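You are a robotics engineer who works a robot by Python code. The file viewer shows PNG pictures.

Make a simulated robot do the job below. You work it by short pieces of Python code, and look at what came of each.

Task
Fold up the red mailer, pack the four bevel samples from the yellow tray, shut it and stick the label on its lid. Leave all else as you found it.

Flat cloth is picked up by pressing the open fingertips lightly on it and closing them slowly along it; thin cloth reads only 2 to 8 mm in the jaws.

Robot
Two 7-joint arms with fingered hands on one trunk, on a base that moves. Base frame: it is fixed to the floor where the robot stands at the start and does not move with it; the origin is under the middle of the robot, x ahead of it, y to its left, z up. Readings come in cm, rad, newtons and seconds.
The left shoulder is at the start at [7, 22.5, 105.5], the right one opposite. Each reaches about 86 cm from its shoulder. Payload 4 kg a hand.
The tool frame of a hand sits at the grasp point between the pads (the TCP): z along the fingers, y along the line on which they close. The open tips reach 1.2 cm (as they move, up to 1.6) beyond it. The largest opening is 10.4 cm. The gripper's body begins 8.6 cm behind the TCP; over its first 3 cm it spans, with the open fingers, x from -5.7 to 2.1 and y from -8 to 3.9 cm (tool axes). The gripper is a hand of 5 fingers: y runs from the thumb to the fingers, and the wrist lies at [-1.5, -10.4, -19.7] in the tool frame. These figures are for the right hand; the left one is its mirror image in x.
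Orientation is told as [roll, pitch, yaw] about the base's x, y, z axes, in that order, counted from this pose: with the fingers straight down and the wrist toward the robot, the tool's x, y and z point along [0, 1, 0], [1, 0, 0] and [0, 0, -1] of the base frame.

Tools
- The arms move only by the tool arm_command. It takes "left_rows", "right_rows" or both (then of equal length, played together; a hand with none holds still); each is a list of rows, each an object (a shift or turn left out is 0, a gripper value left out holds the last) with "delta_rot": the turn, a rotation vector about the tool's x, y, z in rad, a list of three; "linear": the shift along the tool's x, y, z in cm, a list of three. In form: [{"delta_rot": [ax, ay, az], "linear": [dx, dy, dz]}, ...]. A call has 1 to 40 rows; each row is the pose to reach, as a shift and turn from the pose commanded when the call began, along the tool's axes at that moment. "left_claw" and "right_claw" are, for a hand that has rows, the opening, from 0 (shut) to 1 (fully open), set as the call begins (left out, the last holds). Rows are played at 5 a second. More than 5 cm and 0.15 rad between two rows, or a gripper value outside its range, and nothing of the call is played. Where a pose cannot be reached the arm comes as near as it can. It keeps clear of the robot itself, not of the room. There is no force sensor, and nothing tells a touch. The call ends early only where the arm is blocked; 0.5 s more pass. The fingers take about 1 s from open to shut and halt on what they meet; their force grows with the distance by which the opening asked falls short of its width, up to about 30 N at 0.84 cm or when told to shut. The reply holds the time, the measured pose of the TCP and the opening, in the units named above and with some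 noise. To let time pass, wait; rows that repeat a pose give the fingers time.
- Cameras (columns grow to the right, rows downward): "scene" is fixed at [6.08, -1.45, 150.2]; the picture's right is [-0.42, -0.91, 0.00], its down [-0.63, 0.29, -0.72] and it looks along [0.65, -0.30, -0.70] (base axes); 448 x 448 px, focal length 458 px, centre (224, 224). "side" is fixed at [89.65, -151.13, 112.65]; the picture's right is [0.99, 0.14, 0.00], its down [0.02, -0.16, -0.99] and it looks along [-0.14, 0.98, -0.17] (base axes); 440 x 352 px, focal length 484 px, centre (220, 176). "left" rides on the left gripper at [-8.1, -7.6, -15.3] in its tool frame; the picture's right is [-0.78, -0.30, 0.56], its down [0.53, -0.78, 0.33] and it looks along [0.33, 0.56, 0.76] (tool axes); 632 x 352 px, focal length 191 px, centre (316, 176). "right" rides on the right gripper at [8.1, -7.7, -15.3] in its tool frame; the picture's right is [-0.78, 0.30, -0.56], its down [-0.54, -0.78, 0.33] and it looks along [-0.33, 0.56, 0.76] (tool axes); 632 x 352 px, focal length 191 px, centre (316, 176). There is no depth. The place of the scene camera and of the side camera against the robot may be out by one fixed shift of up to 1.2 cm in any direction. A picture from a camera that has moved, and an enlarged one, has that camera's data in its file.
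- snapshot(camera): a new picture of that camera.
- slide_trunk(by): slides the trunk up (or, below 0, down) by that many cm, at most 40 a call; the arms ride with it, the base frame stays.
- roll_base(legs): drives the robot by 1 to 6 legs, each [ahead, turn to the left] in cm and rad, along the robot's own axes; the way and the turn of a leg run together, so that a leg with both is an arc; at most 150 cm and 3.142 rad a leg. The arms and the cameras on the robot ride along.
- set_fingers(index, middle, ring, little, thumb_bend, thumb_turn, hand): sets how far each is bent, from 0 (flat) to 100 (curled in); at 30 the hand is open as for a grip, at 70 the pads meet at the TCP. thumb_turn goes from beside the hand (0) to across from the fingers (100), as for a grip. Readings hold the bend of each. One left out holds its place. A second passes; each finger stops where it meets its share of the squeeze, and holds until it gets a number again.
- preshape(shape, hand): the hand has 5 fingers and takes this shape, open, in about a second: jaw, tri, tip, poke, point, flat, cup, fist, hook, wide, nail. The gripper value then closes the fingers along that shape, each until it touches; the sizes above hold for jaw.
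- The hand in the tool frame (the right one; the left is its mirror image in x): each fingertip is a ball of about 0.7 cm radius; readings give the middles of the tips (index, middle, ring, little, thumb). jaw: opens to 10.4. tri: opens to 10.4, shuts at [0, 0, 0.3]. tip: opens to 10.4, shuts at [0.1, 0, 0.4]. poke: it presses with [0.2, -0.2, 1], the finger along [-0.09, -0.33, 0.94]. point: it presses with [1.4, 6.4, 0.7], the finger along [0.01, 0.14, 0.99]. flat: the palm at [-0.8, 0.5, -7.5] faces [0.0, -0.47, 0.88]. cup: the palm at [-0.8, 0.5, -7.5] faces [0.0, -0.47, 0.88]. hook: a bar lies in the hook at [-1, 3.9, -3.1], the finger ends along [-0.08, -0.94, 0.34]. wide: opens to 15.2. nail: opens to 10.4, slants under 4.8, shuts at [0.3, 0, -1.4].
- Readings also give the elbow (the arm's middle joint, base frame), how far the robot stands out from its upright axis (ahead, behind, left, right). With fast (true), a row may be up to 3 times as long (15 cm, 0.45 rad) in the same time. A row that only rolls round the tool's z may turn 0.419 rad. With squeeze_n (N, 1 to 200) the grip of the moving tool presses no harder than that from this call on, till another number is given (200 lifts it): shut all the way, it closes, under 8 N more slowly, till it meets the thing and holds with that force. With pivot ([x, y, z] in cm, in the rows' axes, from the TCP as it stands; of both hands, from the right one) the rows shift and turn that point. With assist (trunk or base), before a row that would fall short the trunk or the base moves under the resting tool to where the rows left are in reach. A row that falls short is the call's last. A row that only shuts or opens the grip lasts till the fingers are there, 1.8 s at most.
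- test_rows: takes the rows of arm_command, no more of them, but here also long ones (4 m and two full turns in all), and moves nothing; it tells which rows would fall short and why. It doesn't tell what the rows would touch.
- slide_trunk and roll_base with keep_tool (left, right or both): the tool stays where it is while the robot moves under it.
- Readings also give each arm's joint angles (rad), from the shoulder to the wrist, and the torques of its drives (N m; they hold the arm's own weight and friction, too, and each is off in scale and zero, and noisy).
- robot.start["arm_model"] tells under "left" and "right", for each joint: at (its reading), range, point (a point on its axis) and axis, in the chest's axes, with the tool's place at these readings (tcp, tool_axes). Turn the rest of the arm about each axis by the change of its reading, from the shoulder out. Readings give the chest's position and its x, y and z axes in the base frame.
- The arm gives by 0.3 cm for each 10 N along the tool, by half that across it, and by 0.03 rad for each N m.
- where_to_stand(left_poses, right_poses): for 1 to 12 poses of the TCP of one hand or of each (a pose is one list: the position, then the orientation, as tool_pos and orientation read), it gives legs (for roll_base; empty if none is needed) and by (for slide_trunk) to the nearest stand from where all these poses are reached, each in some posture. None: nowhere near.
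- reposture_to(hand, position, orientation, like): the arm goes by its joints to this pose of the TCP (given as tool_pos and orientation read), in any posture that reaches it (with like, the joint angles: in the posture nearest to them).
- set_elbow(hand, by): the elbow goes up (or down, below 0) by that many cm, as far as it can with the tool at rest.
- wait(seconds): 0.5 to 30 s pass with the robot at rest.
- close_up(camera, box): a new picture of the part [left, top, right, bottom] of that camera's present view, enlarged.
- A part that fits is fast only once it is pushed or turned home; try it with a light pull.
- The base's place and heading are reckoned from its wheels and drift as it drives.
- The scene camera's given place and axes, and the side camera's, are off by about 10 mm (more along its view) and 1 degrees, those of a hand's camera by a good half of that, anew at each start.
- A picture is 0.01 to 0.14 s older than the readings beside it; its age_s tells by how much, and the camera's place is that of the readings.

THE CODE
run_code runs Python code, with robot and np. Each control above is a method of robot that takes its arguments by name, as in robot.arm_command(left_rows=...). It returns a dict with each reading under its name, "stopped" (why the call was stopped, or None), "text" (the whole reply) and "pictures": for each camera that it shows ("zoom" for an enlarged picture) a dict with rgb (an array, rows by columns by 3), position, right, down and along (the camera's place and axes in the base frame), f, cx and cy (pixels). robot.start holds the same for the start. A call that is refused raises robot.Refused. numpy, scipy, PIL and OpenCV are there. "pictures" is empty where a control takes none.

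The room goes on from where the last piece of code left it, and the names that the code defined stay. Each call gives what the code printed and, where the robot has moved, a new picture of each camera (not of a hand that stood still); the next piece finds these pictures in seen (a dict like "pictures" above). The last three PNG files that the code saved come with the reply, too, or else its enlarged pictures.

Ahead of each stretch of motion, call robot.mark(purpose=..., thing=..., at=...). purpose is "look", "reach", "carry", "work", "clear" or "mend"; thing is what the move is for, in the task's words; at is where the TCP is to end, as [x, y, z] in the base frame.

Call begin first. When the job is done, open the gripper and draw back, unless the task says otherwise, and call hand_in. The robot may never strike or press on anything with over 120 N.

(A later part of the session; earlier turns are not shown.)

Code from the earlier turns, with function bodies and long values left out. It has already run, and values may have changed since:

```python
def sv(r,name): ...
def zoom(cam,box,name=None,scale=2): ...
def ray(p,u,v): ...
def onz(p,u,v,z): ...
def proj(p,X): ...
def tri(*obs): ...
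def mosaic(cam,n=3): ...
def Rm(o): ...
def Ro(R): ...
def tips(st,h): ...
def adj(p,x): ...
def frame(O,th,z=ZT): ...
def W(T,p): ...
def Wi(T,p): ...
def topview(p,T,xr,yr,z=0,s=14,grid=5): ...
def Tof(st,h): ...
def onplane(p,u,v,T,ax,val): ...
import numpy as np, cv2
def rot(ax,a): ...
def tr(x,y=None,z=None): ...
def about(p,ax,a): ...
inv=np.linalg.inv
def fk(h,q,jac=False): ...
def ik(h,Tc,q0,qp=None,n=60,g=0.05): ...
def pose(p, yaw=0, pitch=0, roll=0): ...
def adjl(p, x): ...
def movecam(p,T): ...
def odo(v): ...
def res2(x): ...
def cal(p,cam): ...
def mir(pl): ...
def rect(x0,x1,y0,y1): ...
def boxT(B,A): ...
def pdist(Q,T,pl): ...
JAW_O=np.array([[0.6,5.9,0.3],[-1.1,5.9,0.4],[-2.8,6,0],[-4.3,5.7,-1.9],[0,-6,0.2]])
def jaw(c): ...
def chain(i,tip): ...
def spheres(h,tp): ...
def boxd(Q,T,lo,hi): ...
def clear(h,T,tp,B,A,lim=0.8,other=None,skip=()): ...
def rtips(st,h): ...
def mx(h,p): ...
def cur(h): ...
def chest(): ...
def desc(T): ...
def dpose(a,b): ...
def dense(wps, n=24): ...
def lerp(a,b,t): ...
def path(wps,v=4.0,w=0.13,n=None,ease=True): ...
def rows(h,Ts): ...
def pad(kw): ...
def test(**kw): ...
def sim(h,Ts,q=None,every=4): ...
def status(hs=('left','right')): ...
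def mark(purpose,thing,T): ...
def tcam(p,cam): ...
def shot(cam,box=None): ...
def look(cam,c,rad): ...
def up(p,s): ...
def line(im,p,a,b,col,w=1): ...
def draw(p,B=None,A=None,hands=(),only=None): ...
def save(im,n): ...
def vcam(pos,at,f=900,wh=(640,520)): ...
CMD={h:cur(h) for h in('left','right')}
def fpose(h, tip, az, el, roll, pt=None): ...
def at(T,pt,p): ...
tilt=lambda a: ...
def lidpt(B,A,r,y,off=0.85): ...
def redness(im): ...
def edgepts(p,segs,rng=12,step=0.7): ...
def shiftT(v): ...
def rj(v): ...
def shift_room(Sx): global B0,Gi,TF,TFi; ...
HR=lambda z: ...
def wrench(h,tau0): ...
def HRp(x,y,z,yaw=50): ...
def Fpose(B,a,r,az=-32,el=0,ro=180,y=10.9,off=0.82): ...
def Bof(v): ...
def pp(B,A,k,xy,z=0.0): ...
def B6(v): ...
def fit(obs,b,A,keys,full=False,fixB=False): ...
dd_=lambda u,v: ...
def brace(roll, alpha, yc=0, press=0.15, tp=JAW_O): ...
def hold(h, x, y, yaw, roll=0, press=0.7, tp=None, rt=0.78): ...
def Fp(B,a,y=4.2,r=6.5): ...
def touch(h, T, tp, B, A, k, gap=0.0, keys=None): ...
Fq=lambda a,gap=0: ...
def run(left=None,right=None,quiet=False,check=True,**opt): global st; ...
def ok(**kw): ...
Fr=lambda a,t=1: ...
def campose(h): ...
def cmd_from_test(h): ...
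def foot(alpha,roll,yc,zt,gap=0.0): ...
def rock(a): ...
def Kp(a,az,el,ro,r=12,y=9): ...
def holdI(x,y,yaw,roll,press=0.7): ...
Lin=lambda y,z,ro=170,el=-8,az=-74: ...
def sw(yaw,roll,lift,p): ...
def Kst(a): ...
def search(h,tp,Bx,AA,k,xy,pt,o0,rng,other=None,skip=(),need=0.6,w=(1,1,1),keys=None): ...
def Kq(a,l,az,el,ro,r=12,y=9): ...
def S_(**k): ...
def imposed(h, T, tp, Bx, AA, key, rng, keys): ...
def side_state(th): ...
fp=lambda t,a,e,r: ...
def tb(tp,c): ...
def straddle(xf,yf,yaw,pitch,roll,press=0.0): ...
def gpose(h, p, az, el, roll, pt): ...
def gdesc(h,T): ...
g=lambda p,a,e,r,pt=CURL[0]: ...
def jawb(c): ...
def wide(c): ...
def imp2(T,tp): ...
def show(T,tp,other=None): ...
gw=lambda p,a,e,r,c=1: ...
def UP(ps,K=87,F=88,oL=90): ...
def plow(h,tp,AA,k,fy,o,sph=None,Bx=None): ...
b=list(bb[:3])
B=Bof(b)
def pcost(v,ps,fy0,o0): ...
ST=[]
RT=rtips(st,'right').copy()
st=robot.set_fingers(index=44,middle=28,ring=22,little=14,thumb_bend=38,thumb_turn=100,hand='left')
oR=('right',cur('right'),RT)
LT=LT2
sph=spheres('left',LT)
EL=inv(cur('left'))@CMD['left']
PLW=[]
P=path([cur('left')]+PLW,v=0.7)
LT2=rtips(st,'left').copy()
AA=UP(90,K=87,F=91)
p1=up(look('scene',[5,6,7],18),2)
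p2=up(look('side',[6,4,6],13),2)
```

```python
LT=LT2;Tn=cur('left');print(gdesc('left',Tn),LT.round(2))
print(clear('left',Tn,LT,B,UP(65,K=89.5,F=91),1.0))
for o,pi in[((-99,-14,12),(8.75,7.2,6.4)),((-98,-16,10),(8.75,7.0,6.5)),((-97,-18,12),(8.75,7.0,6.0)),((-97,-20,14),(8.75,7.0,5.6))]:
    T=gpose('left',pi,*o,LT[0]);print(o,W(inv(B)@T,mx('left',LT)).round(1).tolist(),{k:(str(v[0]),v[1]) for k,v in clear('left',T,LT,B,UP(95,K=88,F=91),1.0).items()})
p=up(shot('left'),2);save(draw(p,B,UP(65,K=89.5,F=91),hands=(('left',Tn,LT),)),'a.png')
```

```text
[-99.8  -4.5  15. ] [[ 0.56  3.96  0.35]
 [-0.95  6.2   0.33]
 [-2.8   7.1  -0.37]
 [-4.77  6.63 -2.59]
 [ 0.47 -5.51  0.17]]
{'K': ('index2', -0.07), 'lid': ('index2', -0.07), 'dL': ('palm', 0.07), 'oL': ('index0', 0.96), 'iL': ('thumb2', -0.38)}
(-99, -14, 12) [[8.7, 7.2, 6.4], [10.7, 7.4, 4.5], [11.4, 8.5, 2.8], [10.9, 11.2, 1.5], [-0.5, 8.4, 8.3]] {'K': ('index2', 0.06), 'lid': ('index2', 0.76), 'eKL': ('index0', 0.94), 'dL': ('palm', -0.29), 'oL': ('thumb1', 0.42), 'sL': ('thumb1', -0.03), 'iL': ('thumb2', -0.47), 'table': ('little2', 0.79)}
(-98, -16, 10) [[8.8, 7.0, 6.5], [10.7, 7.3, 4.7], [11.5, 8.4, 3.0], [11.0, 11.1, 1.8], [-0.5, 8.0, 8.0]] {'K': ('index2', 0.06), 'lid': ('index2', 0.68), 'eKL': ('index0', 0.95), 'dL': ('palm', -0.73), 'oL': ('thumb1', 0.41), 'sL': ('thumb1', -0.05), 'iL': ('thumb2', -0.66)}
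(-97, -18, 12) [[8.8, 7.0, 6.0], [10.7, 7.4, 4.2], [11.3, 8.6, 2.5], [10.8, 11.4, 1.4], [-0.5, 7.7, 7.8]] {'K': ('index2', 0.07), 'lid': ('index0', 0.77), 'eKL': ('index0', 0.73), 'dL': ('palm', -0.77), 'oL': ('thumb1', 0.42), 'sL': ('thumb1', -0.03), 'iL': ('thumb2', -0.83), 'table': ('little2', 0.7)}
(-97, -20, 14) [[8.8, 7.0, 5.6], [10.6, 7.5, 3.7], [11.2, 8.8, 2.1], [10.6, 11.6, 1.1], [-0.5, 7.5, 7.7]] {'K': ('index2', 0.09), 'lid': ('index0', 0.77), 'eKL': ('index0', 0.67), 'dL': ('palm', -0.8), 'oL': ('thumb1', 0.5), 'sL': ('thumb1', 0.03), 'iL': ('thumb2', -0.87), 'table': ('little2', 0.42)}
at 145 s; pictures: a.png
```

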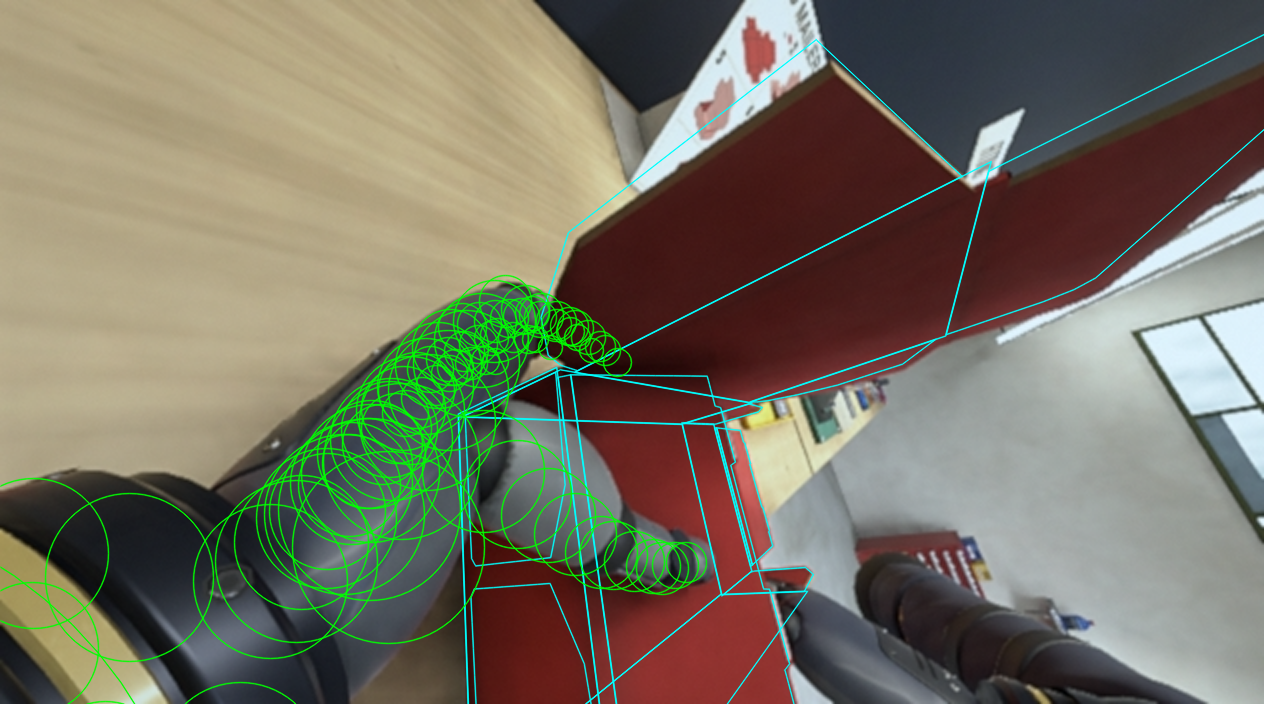

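```python
T=gpose('left',(8.8,7.65,6.3),-99,-13,12,LT[0]);print(W(inv(B)@T,mx('left',LT)).round(1).tolist(),{k:(str(v[0]),v[1]) for k,v in clear('left',T,LT,B,UP(95,K=88,F=91),1.0).items()})
EL=inv(cur('left'))@CMD['left']
P=path([cur('left'),T],n=4)
mark('work','left inner wall of the red mailer',P[-1])
run(left=[T@EL for T in P])
LT=rtips(st,'left').copy();print(W(inv(B)@cur('left'),mx('left',LT)).round(2))
AA=UP(90,K=87,F=91)
p1=up(look('scene',[5,6,7],18),2);save(draw(p1,B,AA,only=['K','base','F','oL','iL','dL','lid']),'a.png')
p2=up(look('side',[6,4,6],13),2);save(draw(p2,B,AA,only=['base','iL']),'b.png')
```

```text
[[8.8, 7.6, 6.3], [10.7, 7.8, 4.4], [11.4, 8.8, 2.6], [10.9, 11.5, 1.3], [-0.4, 8.9, 8.2]] {'K': ('index2', 0.11), 'lid': ('index2', 0.87), 'dL': ('palm', 0.24), 'oL': ('thumb1', 0.17), 'sL': ('thumb1', -0.26), 'iL': ('thumb2', -0.61), 'table': ('little2', 0.62)}
t 146.7
left ([12.16, 8.79, 6.71], [-11.4, -11.8, -76.6]) err [-0.22 -0.08  0.46] [-0.7 -0.8  0.1] open 8.18 [41.0, 28.0, 22.0, 15.0, 38.0, 94.0] 
   q [0.377, 0.654, -0.536, 1.628, 1.801, -0.805, 0.452] tau [8.88, 7.75, 4.51, 2.93, -0.54, 0.92, -0.48] elb [-22.  42.  11.] 
   tips [[16.41, 7.31, 6.34], [17.89, 7.53, 4.46], [18.64, 8.51, 2.67], [18.43, 11.22, 1.39], [7.23, 9.54, 8.34]]
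[[ 9.13  7.36  6.34]
 [10.58  7.71  4.46]
 [11.24  8.76  2.67]
 [10.77 11.44  1.39]
 [-0.22  8.71  8.34]]
at 147 s; pictures: scene, left, side, a.png, b.png
```

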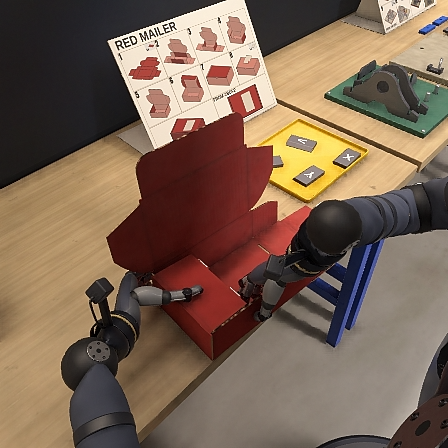

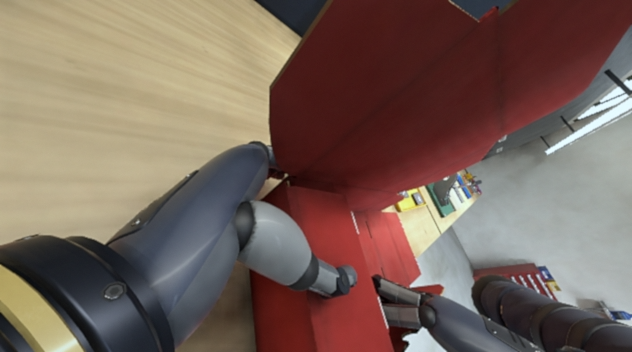

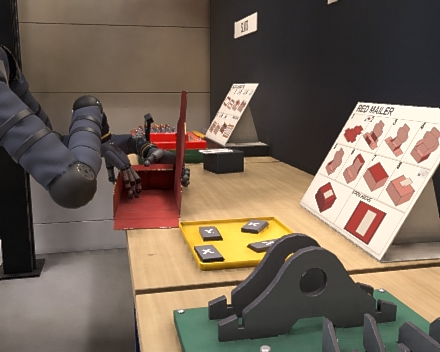

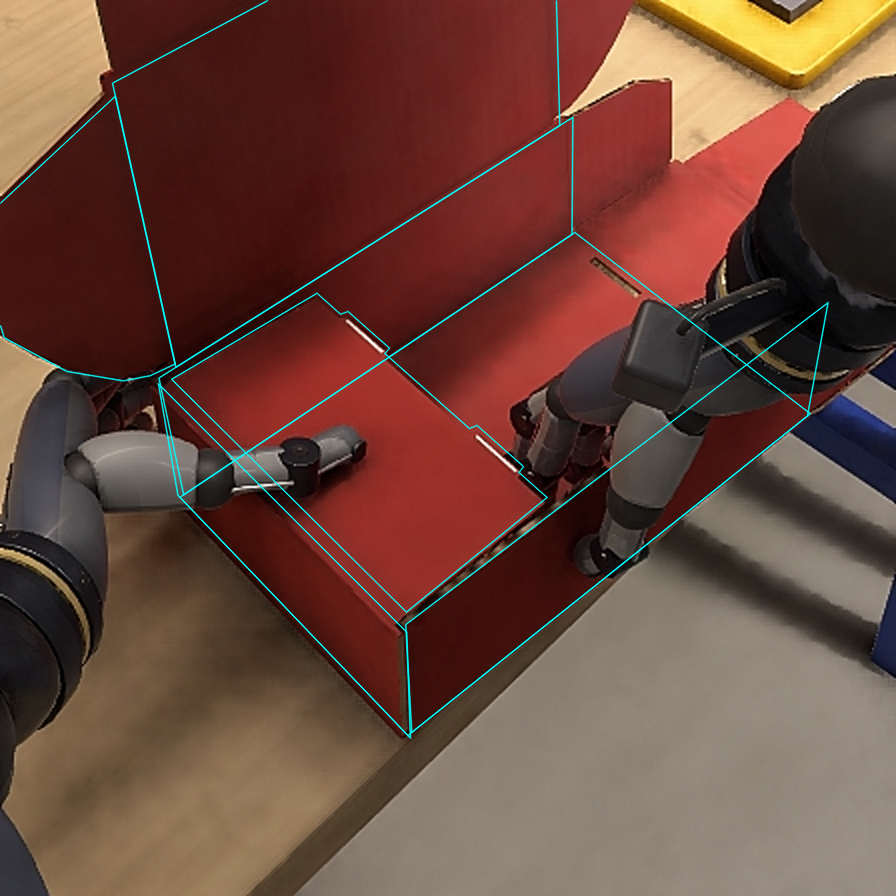

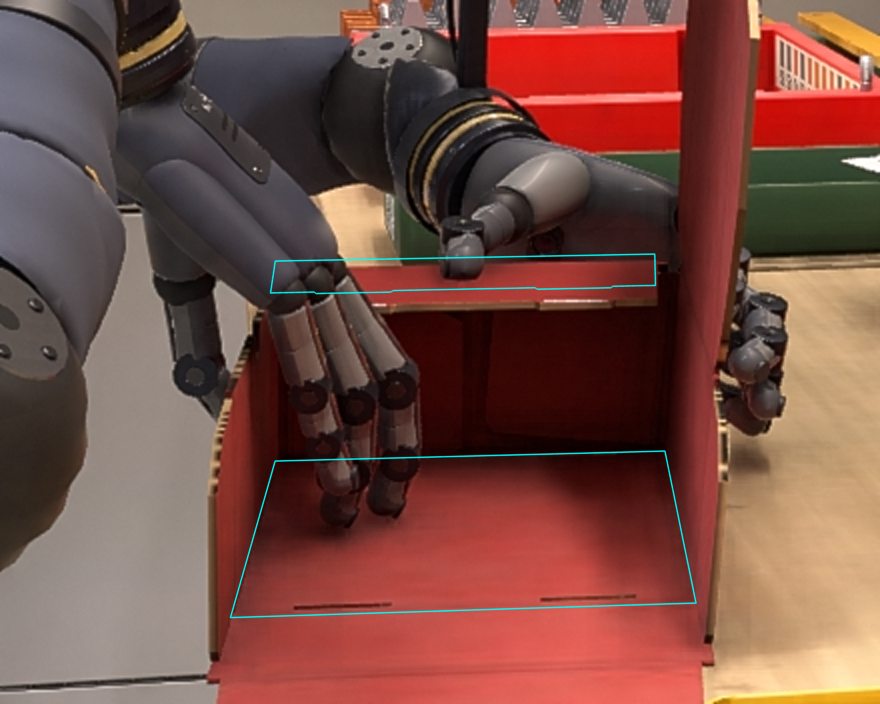

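```python
def two(h,tp,y,z,lean,x=0,pitch=0):
    # thumb and index side by side along box x, their middle at (x,y,z); the hand leans away toward its own side
    t=mx(h,tp);u=t[0]-t[4];m=(t[0]+t[4])/2;T=pose([0,0,0],0,0,0);v=T[:3,:3]@u
    T=rot('z',-np.degrees(np.arctan2(v[1],v[0])))@T;v=T[:3,:3]@u;T=rot('y',np.degrees(np.arctan2(v[2],v[0])))@T
    T=rot('x',lean if h=='right' else -lean)@rot('y',-pitch)@T
    return B@tr(np.array([x,y,z])-T[:3,:3]@m)@T
def ROLL(ps,F=84,K=84,oL=90):return S_(F=F,K=K,oL=oL,eFL=90,eKL=90,sL=min(90,ps*0.85),iL=ps-min(90,ps*0.85),lid=0)
J6=jaw(0.62);RR=[]
for ps,r,lean in[(94,5.3,10),(102,5.2,12),(120,5.0,18),(140,4.7,25),(160,4.3,31),(180,4.0,35)]:
    AA=ROLL(ps);q=W(boxT(np.eye(4),AA)['iL'],[0,20.25+r,-0.85]);T=two('right',J6,q[1],q[2],lean);RR.append(T)
    print(ps,W(inv(B)@T,J6).round(1).tolist(),{k:(str(v[0]),v[1]) for k,v in clear('right',T,J6,B,AA,0.9,other=('left',cur('left'),LT)).items()})
T0=CMD['right'];up_=lambda T,d:B@tr(d)@inv(B)@T
W1=up_(T0,[0.1,-0.5,2.0]);W2=up_(T0,[1.2,-0.8,6.0]);W3=two('right',J6,2.6,9.9,11,x=-1.2,pitch=-5)
PR1=path([T0,W1,W2,W3],v=2.2)
for T in PR1:print(W(inv(B)@T,JAW_O)[[0,4]].round(1).tolist(),{k:(str(v[0]),v[1]) for k,v in clear('right',T,JAW_O,B,ROLL(94),0.9,other=('left',cur('left'),LT)).items()})
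PR2=path([W3,up_(RR[0],[0,-0.9,1.5]),RR[0],RR[1]],v=1.3)
for T in PR2:print(W(inv(B)@T,J6)[[0,4]].round(1).tolist(),{k:(str(v[0]),v[1]) for k,v in clear('right',T,J6,B,ROLL(94),0.9,other=('left',cur('left'),LT)).items()})
print(ok(right=PR1+PR2+RR[2:]));sim('right',PR1+PR2+RR[2:])
```

```text
94 [[4.0, 6.2, 8.3], [3.9, 4.5, 8.0], [3.8, 2.8, 8.1], [3.6, 1.0, 9.4], [-4.0, 6.2, 8.3]] {'iL': ('middle2', -0.21)}
102 [[4.0, 6.2, 7.5], [3.9, 4.6, 7.1], [3.8, 2.9, 7.2], [3.6, 1.1, 8.4], [-4.0, 6.2, 7.5]] {'iL': ('thumb2', -0.05)}
120 [[4.0, 6.7, 6.0], [3.9, 5.2, 5.4], [3.8, 3.4, 5.3], [3.6, 1.5, 6.4], [-4.0, 6.7, 6.0]] {'iL': ('thumb2', -0.05)}
140 [[4.0, 7.8, 4.7], [3.9, 6.3, 3.9], [3.8, 4.6, 3.6], [3.6, 2.6, 4.4], [-4.0, 7.8, 4.7]] {'iL': ('thumb2', -0.05)}
160 [[4.0, 9.2, 4.0], [3.9, 7.8, 3.1], [3.8, 6.2, 2.6], [3.6, 4.1, 3.2], [-4.0, 9.2, 4.0]] {'iL': ('thumb2', -0.05)}
180 [[4.0, 10.6, 3.8], [3.9, 9.3, 2.7], [3.8, 7.7, 2.1], [3.6, 5.6, 2.6], [-4.0, 10.6, 3.8]] {'eFL': ('thumb2', 0.3), 'eKL': ('index2', 0.38), 'oL': ('thumb2', 0.5), 'iL': ('thumb2', -0.05)}
[[-5.0, 2.5, 1.6], [-16.2, 1.1, 5.6]] {'base': ('middle2', 0.25), 'table': ('middle2', 0.45)}
[[-4.9, 2.2, 3.2], [-16.1, 0.8, 7.2]] {}
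[[-4.6, 2.0, 5.1], [-15.7, 0.6, 9.1]] {}
[[-3.8, 2.0, 6.7], [-14.9, 0.6, 10.8]] {}
[[-1.9, 2.1, 7.6], [-13.2, 0.9, 11.2]] {}
[[0.1, 2.2, 8.3], [-11.4, 1.3, 11.2]] {}
[[2.1, 2.3, 8.8], [-9.6, 1.9, 10.9]] {}
[[3.8, 2.4, 9.2], [-8.1, 2.3, 10.6]] {}
[[4.7, 2.5, 9.4], [-7.1, 2.6, 10.5]] {}
[[3.1, 3.2, 9.6], [-4.9, 3.1, 10.2]] {}
[[3.6, 4.0, 9.8], [-4.4, 4.0, 10.0]] {}
[[4.0, 5.1, 9.8], [-4.0, 5.1, 9.8]] {}
[[4.0, 5.9, 9.1], [-4.0, 5.9, 9.1]] {'iL': ('middle2', 0.55)}
[[4.0, 6.2, 8.1], [-4.0, 6.2, 8.1]] {'iL': ('middle2', -0.43)}
[[4.0, 6.2, 7.5], [-4.0, 6.2, 7.5]] {'iL': ('thumb2', -0.85)}
ok
0 [ 0.69  0.28 -1.1   2.15  0.56 -1.87  1.49] 0.0 elb [-11. -30.  11.] wr [-7. -2. 25.]
4 [ 0.81  0.24 -1.    2.15  0.65 -1.99  1.48] 0.0 elb [ -8. -28.  14.] wr [-5. -3. 31.]
8 [ 0.89  0.23 -1.09  2.06  0.43 -1.92  1.5 ] 0.0 elb [ -6. -28.  16.] wr [-4. -1. 30.]
12 [ 0.92  0.14 -1.18  1.96  0.31 -1.89  1.53] 0.0 elb [ -5. -25.  16.] wr [-4.  3. 28.]
16 [ 0.75  0.25 -1.18  1.98  0.2  -1.55  1.65] 0.0 elb [ -9. -29.  12.] wr [-4.  0. 22.]
18 [ 0.67  0.25 -1.17  1.94  0.14 -1.35  1.73] 0.0 elb [-11. -29.  11.] wr [-4.  0. 19.]
at 147 s; pictures: scene, side
```

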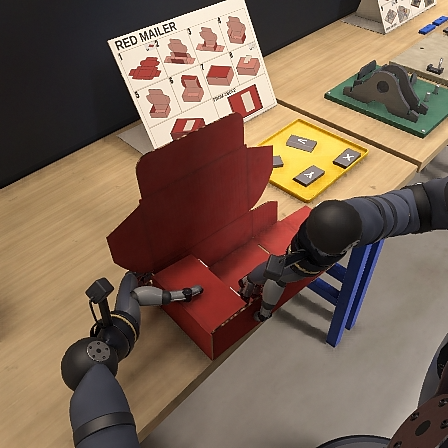

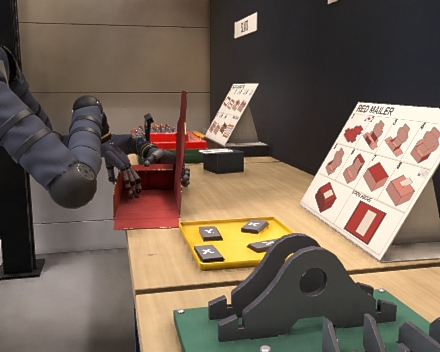

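```python
mark('reach','left inner wall of the red mailer',PR2[-1])
if run(right=PR1,right_claw=1.0,quiet=True):
    run(right=PR2[:3],right_claw=0.62)
RT=rtips(st,'right').copy();print(W(inv(B)@cur('right'),RT).round(2))
LT=rtips(st,'left').copy();print(W(inv(B)@cur('left'),mx('left',LT)).round(2))
AA=ROLL(94)
p1=up(look('scene',[5,4,7],18),2);save(draw(p1,B,AA,only=['K','base','F','oL','iL','dL','lid']),'a.png')
p2=up(look('side',[6,4,6],13),2);save(draw(p2,B,AA,only=['base','iL','F']),'b.png')
```

```text
t 150.7
right ([7.02, 5.54, 10.08], [-9.6, 0.1, 10.0]) err [-0.07 -0.04  0.01] [-0.  -0.1  0.2] open 5.87 [46.0, 44.0, 45.0, 45.0, 50.0, 100.0] 
   q [1.148, 0.23, -1.381, 1.993, 0.538, -1.805, 1.763] tau [15.41, -0.24, 6.45, 3.44, -0.54, 0.15, -0.07] elb [ -2. -28.  22.] 
   tips [[10.88, 5.57, 9.74], [10.86, 3.96, 9.49], [10.55, 2.29, 9.64], [10.3, 0.59, 10.56], [3.89, 6.16, 9.73]]
[[ 3.78  5.11  9.74]
 [ 3.91  3.5   9.49]
 [ 3.76  1.81  9.64]
 [ 3.67  0.09 10.56]
 [-3.24  5.04  9.73]]
[[ 8.82  7.41  6.73]
 [10.69  7.7   4.66]
 [11.34  8.74  2.87]
 [10.86 11.42  1.59]
 [ 0.28  8.56  8.31]]
at 151 s; pictures: scene, right, left, side, a.png, b.png
```

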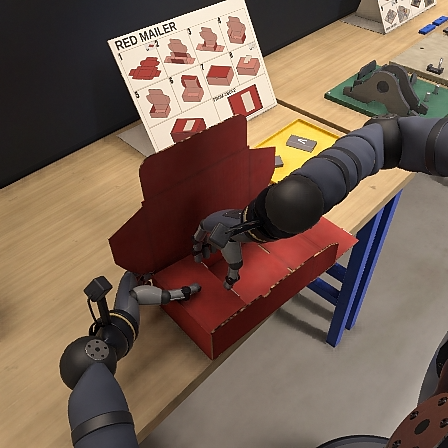

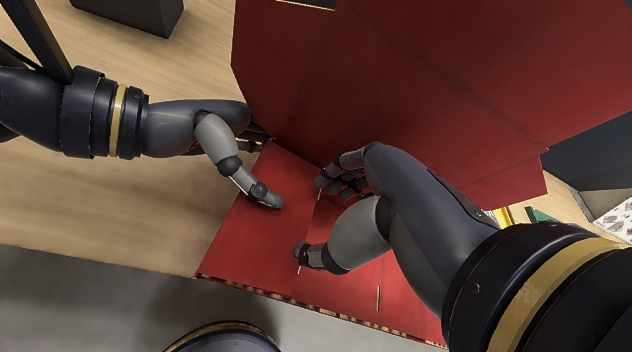

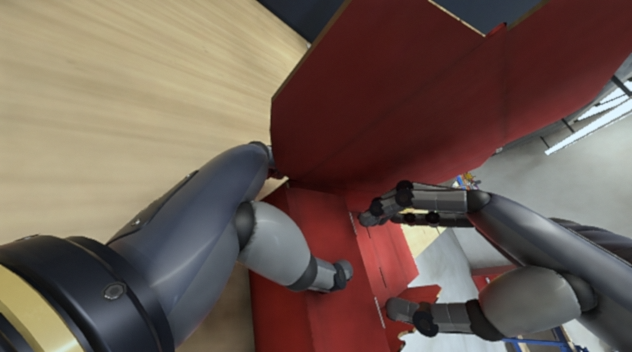

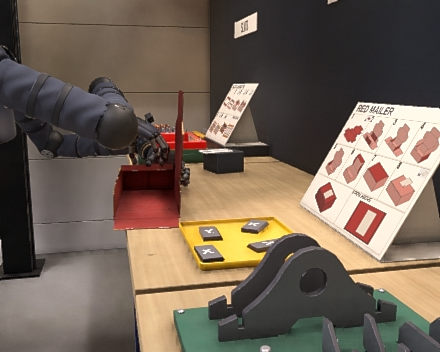

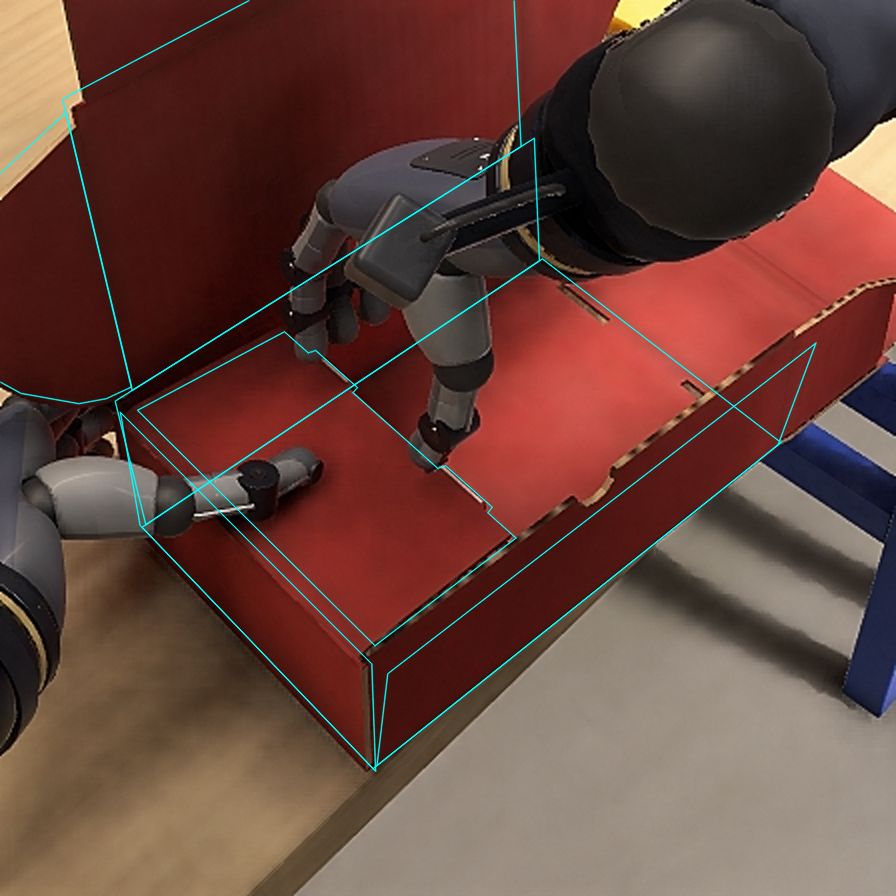

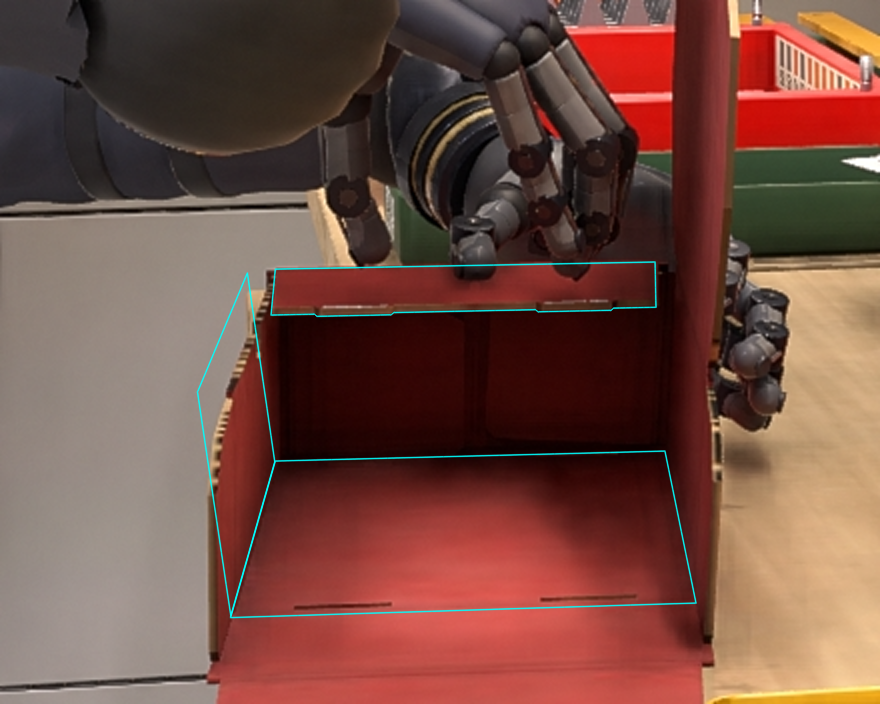

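```python
J6=RT.copy();RR=[]
for ps,r,lean in[(94,5.3,10),(102,5.2,12),(120,5.0,18),(140,4.7,25),(160,4.3,31),(180,4.0,35)]:
    AA=ROLL(ps);q=W(boxT(np.eye(4),AA)['iL'],[0,20.25+r,-0.83]);RR.append(two('right',J6,q[1],q[2],lean))
LN=LT.copy();LN[4]=[0,-5.2,0.3];LN[0]=[0.6,4.0,0.4]
g=lambda p,a,e,r:gpose('left',p,a,e,r,LN[0])
wp=[cur('left'),g([8.85,8.3,7.2],-100,-11,16),g([8.85,10.2,7.3],-108.5,-9,13),g([8.85,10.4,6.8],-108,-12,2),g([8.85,10.3,6.3],-106.5,-14,-12)]
PL=path(wp,v=1.3)
oR=('right',RR[1],J6)
for T in PL:print(W(inv(B)@T,mx('left',LN))[[0,4]].round(2).tolist(),{k:(str(v[0]),v[1]) for k,v in clear('left',T,LN,B,ROLL(102,F=90,K=87),0.7,other=oR).items()})
print(ok(left=PL))
```

```text
[[8.84, 7.84, 6.96], [-0.14, 9.05, 8.66]] {'K': ('index2', 0.01), 'lid': ('index2', 0.29), 'dL': ('palm', 0.05), 'oL': ('thumb1', 0.69), 'sL': ('thumb1', 0.55), 'iL': ('thumb2', 0.47)}
[[8.86, 8.67, 7.17], [-0.02, 10.11, 9.17]] {'K': ('index2', 0.02), 'lid': ('index2', 0.17)}
[[8.87, 9.63, 7.21], [0.09, 11.72, 9.06]] {'K': ('index2', 0.03), 'lid': ('index2', 0.16), 'dL': ('index2', 0.67), 'oL': ('thumb2', 0.45), 'sL': ('thumb2', 0.39), 'iL': ('thumb2', 0.4)}
[[8.84, 10.23, 7.29], [0.18, 13.14, 8.55]] {'K': ('index2', -0.01), 'lid': ('index2', 0.09), 'dL': ('index2', 0.45), 'oL': ('thumb2', 0.45), 'sL': ('thumb2', 0.45)}
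[[8.85, 10.39, 6.93], [0.13, 13.37, 7.12]] {'K': ('index2', 0.02), 'lid': ('index2', 0.31), 'eKL': ('index2', 0.65), 'dL': ('index2', 0.6), 'oL': ('thumb2', 0.42), 'sL': ('thumb2', 0.56)}
[[8.85, 10.37, 6.63], [0.2, 13.44, 5.71]] {'K': ('index2', 0.04), 'lid': ('index2', 0.55), 'eKL': ('index2', 0.66), 'oL': ('thumb2', 0.49)}
[[8.85, 10.33, 6.42], [0.39, 13.49, 4.56]] {'K': ('index2', 0.05), 'eKL': ('index2', 0.68), 'oL': ('thumb2', 0.54)}
[[8.85, 10.3, 6.3], [0.54, 13.49, 3.9]] {'K': ('index2', 0.05), 'eKL': ('index2', 0.69), 'oL': ('thumb2', 0.54)}
ok
at 151 s; pictures: scene, side
```

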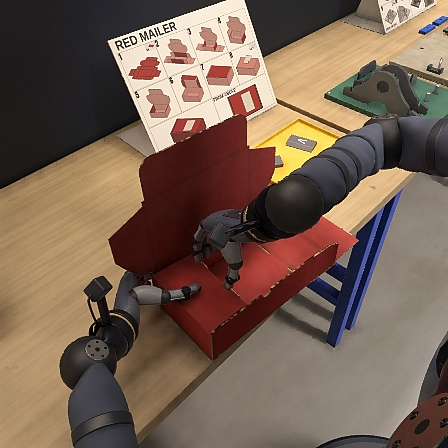

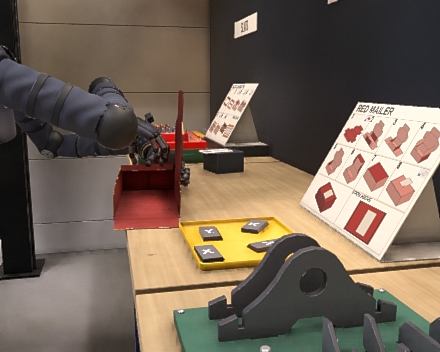

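```python
ELf=tr([0.2,0.03,0.12])@rot('z',-1.2)
wp=[cur('left'),g([8.95,8.3,7.2],-100,-11,16),g([9.0,10.2,7.3],-108.5,-9,13),g([9.0,10.3,6.8],-108,-12,2),g([9.0,9.85,6.3],-106.5,-14,-11)]
PL=path(wp,v=1.3)
mark('work','left inner wall of the red mailer',RR[1])
if run(right=path([CMD['right'],RR[0],RR[1]],v=1.0),quiet=True):
    mark('reach','left side wall of the red mailer',PL[-1])
    run(left=[T@ELf for T in PL])
RT=rtips(st,'right').copy();print(W(inv(B)@cur('right'),RT).round(2))
LT=rtips(st,'left').copy();print(W(inv(B)@cur('left'),mx('left',LT)).round(2))
AA=ROLL(101,F=90,K=87)
p1=up(look('scene',[5,4,7],18),2);save(draw(p1,B,AA,only=['K','base','F','oL','iL','dL','lid']),'a.png')
p2=up(look('side',[6,4,6],13),2);save(draw(p2,B,AA,only=['base','iL','F']),'b.png')
```

```text
t 154.5
left ([13.09, 12.02, 6.59], [-24.1, 9.3, -76.8]) err [-0.2   0.22  1.72] [-0.8  0.6  0. ] open 7.77 [44.0, 28.0, 22.0, 15.0, 39.0, 85.0] 
   q [0.428, 0.494, -0.365, 1.276, 2.068, -1.176, -0.237] tau [2.21, 7.31, -1.34, -1.82, -4.58, 2.09, -2.63] elb [-20.  38.   9.] 
   tips [[16.38, 10.01, 7.71], [18.78, 9.36, 6.6], [20.28, 9.9, 5.12], [21.13, 12.38, 3.65], [8.0, 13.63, 8.32]]
[[ 3.4   6.25  7.78]
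 [ 3.33  4.56  7.35]
 [ 3.25  2.95  7.46]
 [ 3.26  1.15  8.35]
 [-4.58  6.28  7.6 ]]
[[ 8.84 10.04  7.71]
 [11.29  9.62  6.6 ]
 [12.73 10.3   5.12]
 [13.35 12.85  3.65]
 [ 0.16 12.87  8.32]]
at 154 s; pictures: scene, right, left, side, a.png, b.png
```

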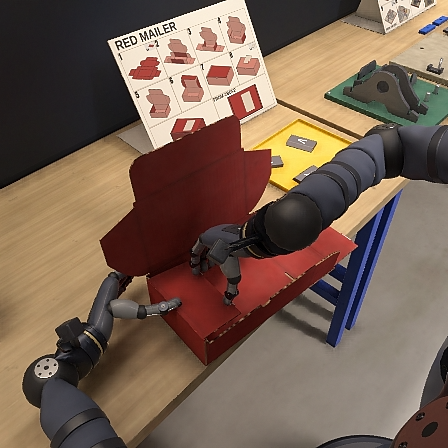

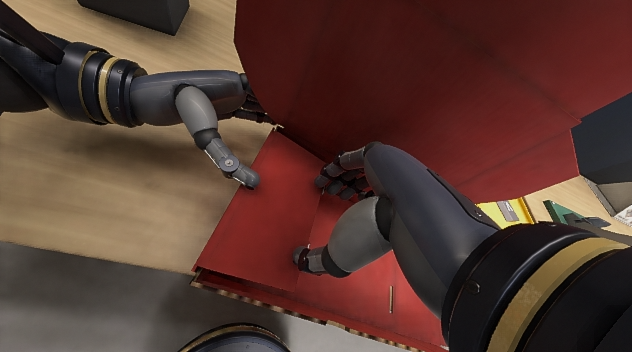

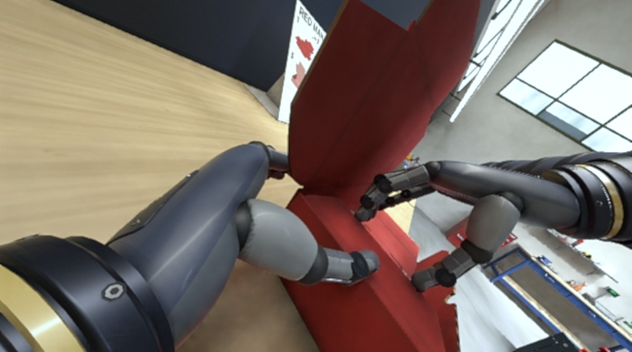

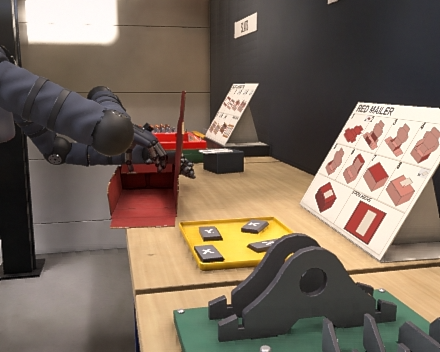

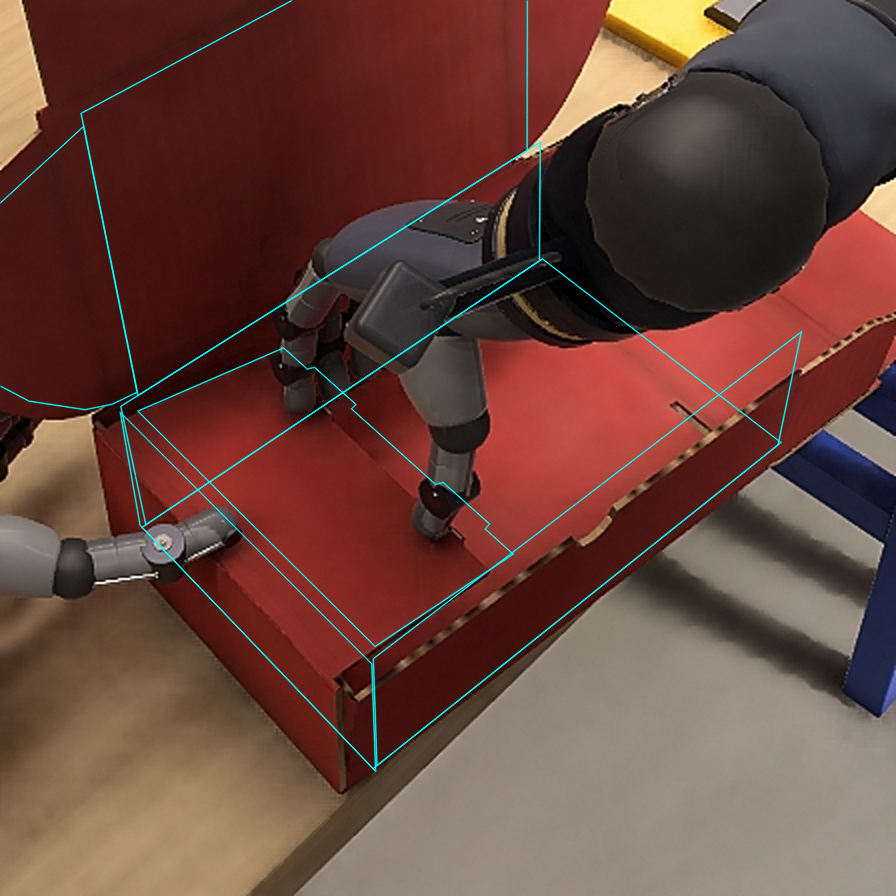

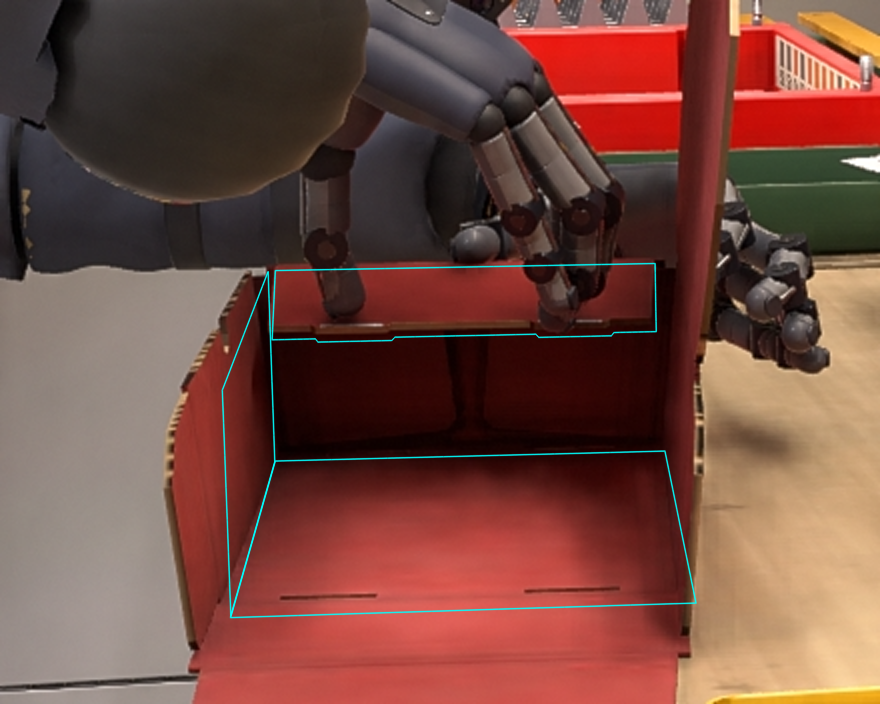

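```python
p3=up(shot('right'),2);save(p3['rgb'],'c.png')
obs=[(p1,'oL',(-7.8,12.05),(343,793)),(p1,'oL',(-7.8,19.7),(336,686)),(p1,'oL',(7.8,19.7),(95,418)),(p1,'F',(-15.25,11.85),(356,698)),(p1,'lid',(30.2,11),(38,110)),
(p2,'oR',(-7.8,-19.7),(189,671)),(p2,'oR',(7.8,-19.7),(690,657)),(p2,'iL',(-7.08,27.62),(274,331)),(p2,'iL',(7.08,27.62),(655,325)),(p2,'eFR',(-13.4,-19.03),(168,488))]
bb,AA=fit(obs,b,S_(F=84,K=85,oL=90,sL=85,iL=12,eFL=90,eKL=90,lid=0),['F','K','oL','iL'])
b=list(bb[:3]);B=Bof(b);A0=dict(AA)
print(W(inv(B)@cur('right'),RT).round(2));print(W(inv(B)@cur('left'),mx('left',LT)).round(2))
print(clear('left',cur('left'),LT,B,AA,1.0),clear('right',cur('right'),RT,B,AA,1.0))
save(draw(p3,B,AA),'c.png');save(draw(p1,B,AA),'a.png')
```

```text
b [ 6.63  2.11 -6.93  0.    0.    0.  ] {'F': 82.9, 'K': 84.2, 'lid': 0.0, 'eKL': 90.0, 'eFL': 90.0, 'oL': 89.8, 'sL': 85.0, 'iL': 15.8} res mm [0.1, -0.8, 0.1, -0.5, 0.2, 2.2, -0.3, -0.1, 0.0, -0.0, 0.2, -0.7, 0.1, -0.4, 0.1, 0.0, -0.2, -0.0, -0.5, -0.5]
[[ 3.39  5.07  7.78]
 [ 3.37  3.38  7.35]
 [ 3.34  1.77  7.46]
 [ 3.39 -0.02  8.35]
 [-4.58  4.89  7.6 ]]
[[ 8.73  9.01  7.71]
 [11.19  8.66  6.6 ]
 [12.61  9.38  5.12]
 [13.16 11.94  3.65]
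 [-0.02 11.6   8.32]]
{'K': ('index2', -0.51), 'lid': ('index2', -0.51), 'eKL': ('index1', 0.94), 'dL': ('index1', 0.25), 'oL': ('thumb2', -0.34), 'sL': ('thumb2', -0.37), 'iL': ('thumb2', -0.37)} {'iL': ('thumb2', 0.13)}
at 154 s; pictures: c.png, a.png
```

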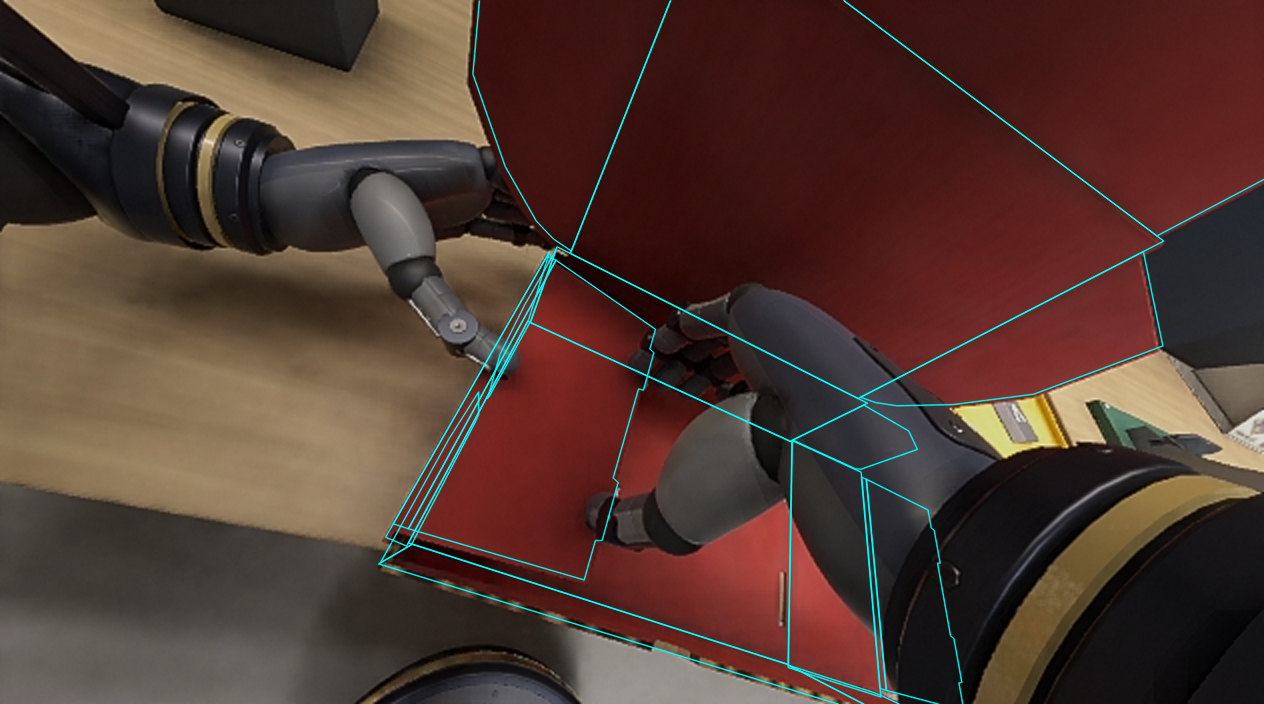

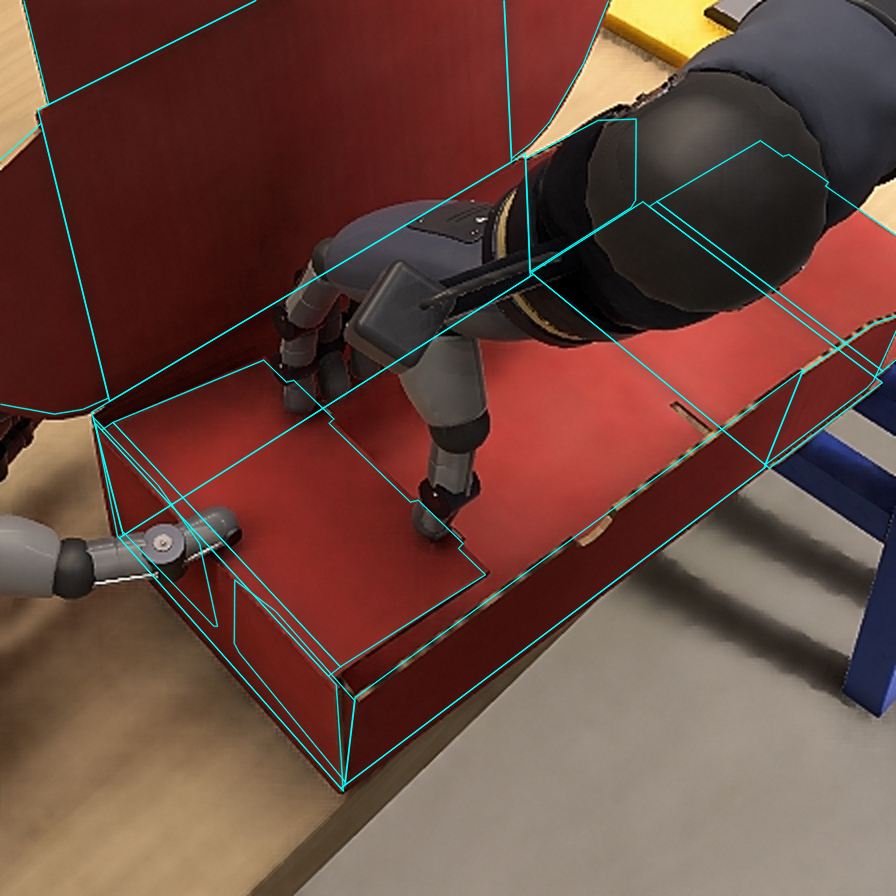

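```python
def RRs(lst,tp,h='right',x=0):
    out=[];k='iL' if h=='right' else 'iR';s=1 if h=='right' else -1
    for ps,r,lean in lst:
        AA=ROLL(ps);AA.update(sR=AA['sL'],iR=AA['iL'],oR=90);q=W(boxT(np.eye(4),AA)[k],[0,s*(20.25+r),-0.83]);out.append(two(h,tp,q[1],q[2],lean,x=x))
    return out
RR=RRs([(102,5.3,12),(120,5.0,18),(140,4.7,25),(160,4.3,31),(180,4.0,35)],J6)
g=lambda p,a,e,r:gpose('left',p,a,e,r,LN[0])
wp=[CMD['left']@inv(ELf),g([9.7,9.2,8.3],-106,-10,10),g([9.7,10.6,8.2],-109,-10,9),g([9.7,10.9,7.0],-109,-12,-1),g([9.7,10.4,6.3],-107,-14,-11),g([9.7,9.75,6.3],-106.5,-14,-11)]
PL=path(wp,v=1.3)
oR=('right',RR[0],J6)
for T in PL:print(W(inv(B)@T,mx('left',LN))[[0,4]].round(2).tolist(),{k:(str(v[0]),v[1]) for k,v in clear('left',T,LN,B,ROLL(102),0.7,other=oR).items()})
mark('mend','left inner wall of the red mailer',RR[0])
if run(right=path([CMD['right'],RR[0]],n=2),quiet=True):
    mark('mend','left side wall of the red mailer',PL[-1])
    run(left=[T@ELf for T in PL[:-3]])
RT=rtips(st,'right').copy();print(W(inv(B)@cur('right'),RT).round(2))
LT=rtips(st,'left').copy();print(W(inv(B)@cur('left'),mx('left',LT)).round(2))
AA=ROLL(101)
p1=up(look('scene',[5,4,7],18),2);save(draw(p1,B,AA,only=['K','base','F','oL','iL','dL','lid']),'a.png')
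```

```text
[[9.0, 8.92, 6.6], [0.38, 11.64, 4.8]] {'K': ('index2', -0.16), 'lid': ('index2', 0.39), 'eFL': ('thumb2', 0.41), 'eKL': ('thumb2', -0.39), 'dL': ('index1', 0.62), 'oL': ('thumb2', -0.84)}
[[9.16, 9.06, 7.14], [0.31, 11.45, 6.13]] {'K': ('index2', -0.06), 'lid': ('index2', 0.09), 'eFL': ('thumb2', 0.52), 'eKL': ('thumb2', -0.25), 'dL': ('index1', 0.61), 'oL': ('thumb2', -0.82), 'sL': ('thumb2', 0.43), 'iL': ('thumb2', 0.64)}
[[9.35, 9.19, 7.84], [0.38, 11.34, 7.82]] {'K': ('index2', 0.09), 'lid': ('index2', 0.06), 'eKL': ('thumb2', 0.6), 'oL': ('thumb2', -0.62), 'sL': ('thumb2', -0.73), 'iL': ('thumb2', -0.83)}
[[9.67, 9.2, 8.32], [0.82, 11.61, 9.27]] {'K': ('index2', 0.54), 'lid': ('index2', 0.33), 'oL': ('thumb2', 0.68), 'sL': ('thumb2', 0.59), 'iL': ('thumb2', 0.59)}
[[9.71, 10.14, 8.24], [0.96, 12.89, 9.2]] {'K': ('index2', 0.55), 'lid': ('index2', 0.38), 'dL': ('index2', 0.66)}
[[9.7, 10.76, 7.88], [1.05, 13.92, 8.28]] {'K': ('index2', 0.44), 'lid': ('index2', 0.41), 'dL': ('index2', 0.43)}
[[9.7, 10.9, 7.14], [1.08, 14.12, 6.62]] {'K': ('index2', 0.48), 'lid': ('index2', 0.56), 'dL': ('index2', 0.64)}
[[9.69, 10.8, 6.57], [1.21, 14.09, 5.03]] {'K': ('index2', 0.53)}
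[[9.7, 10.3, 6.3], [1.37, 13.53, 4.05]] {'K': ('index2', 0.57), 'oL': ('thumb2', 0.58)}
[[9.7, 9.75, 6.3], [1.34, 12.92, 4.05]] {'K': ('index2', 0.57), 'eKL': ('thumb2', 0.17), 'oL': ('thumb2', -0.03)}
t 158.0
left ([14.19, 13.99, 6.76], [-25.8, -0.2, -78.4]) err [0.   0.1  0.32] [-0.6 -1.1  0. ] open 7.68 [44.0, 28.0, 22.0, 15.0, 38.0, 97.0] 
   q [0.517, 0.545, -0.429, 1.21, 2.065, -1.241, -0.082] tau [12.87, 6.13, 4.28, 4.73, 0.98, 0.08, -0.1] elb [-17.  39.  11.] 
   tips [[17.7, 11.7, 7.24], [19.85, 11.12, 5.66], [20.98, 11.74, 4.06], [21.67, 14.26, 2.58], [9.45, 15.85, 6.87]]
[[ 3.67  6.08  7.69]
 [ 3.6   4.4   7.26]
 [ 3.52  2.79  7.36]
 [ 3.53  0.99  8.23]
 [-4.23  6.16  7.63]]
[[ 9.83 10.85  7.24]
 [12.04 10.53  5.66]
 [13.09 11.29  4.06]
 [13.47 13.88  2.58]
 [ 1.15 13.98  6.87]]
at 158 s; pictures: scene, right, left, side, a.png
```

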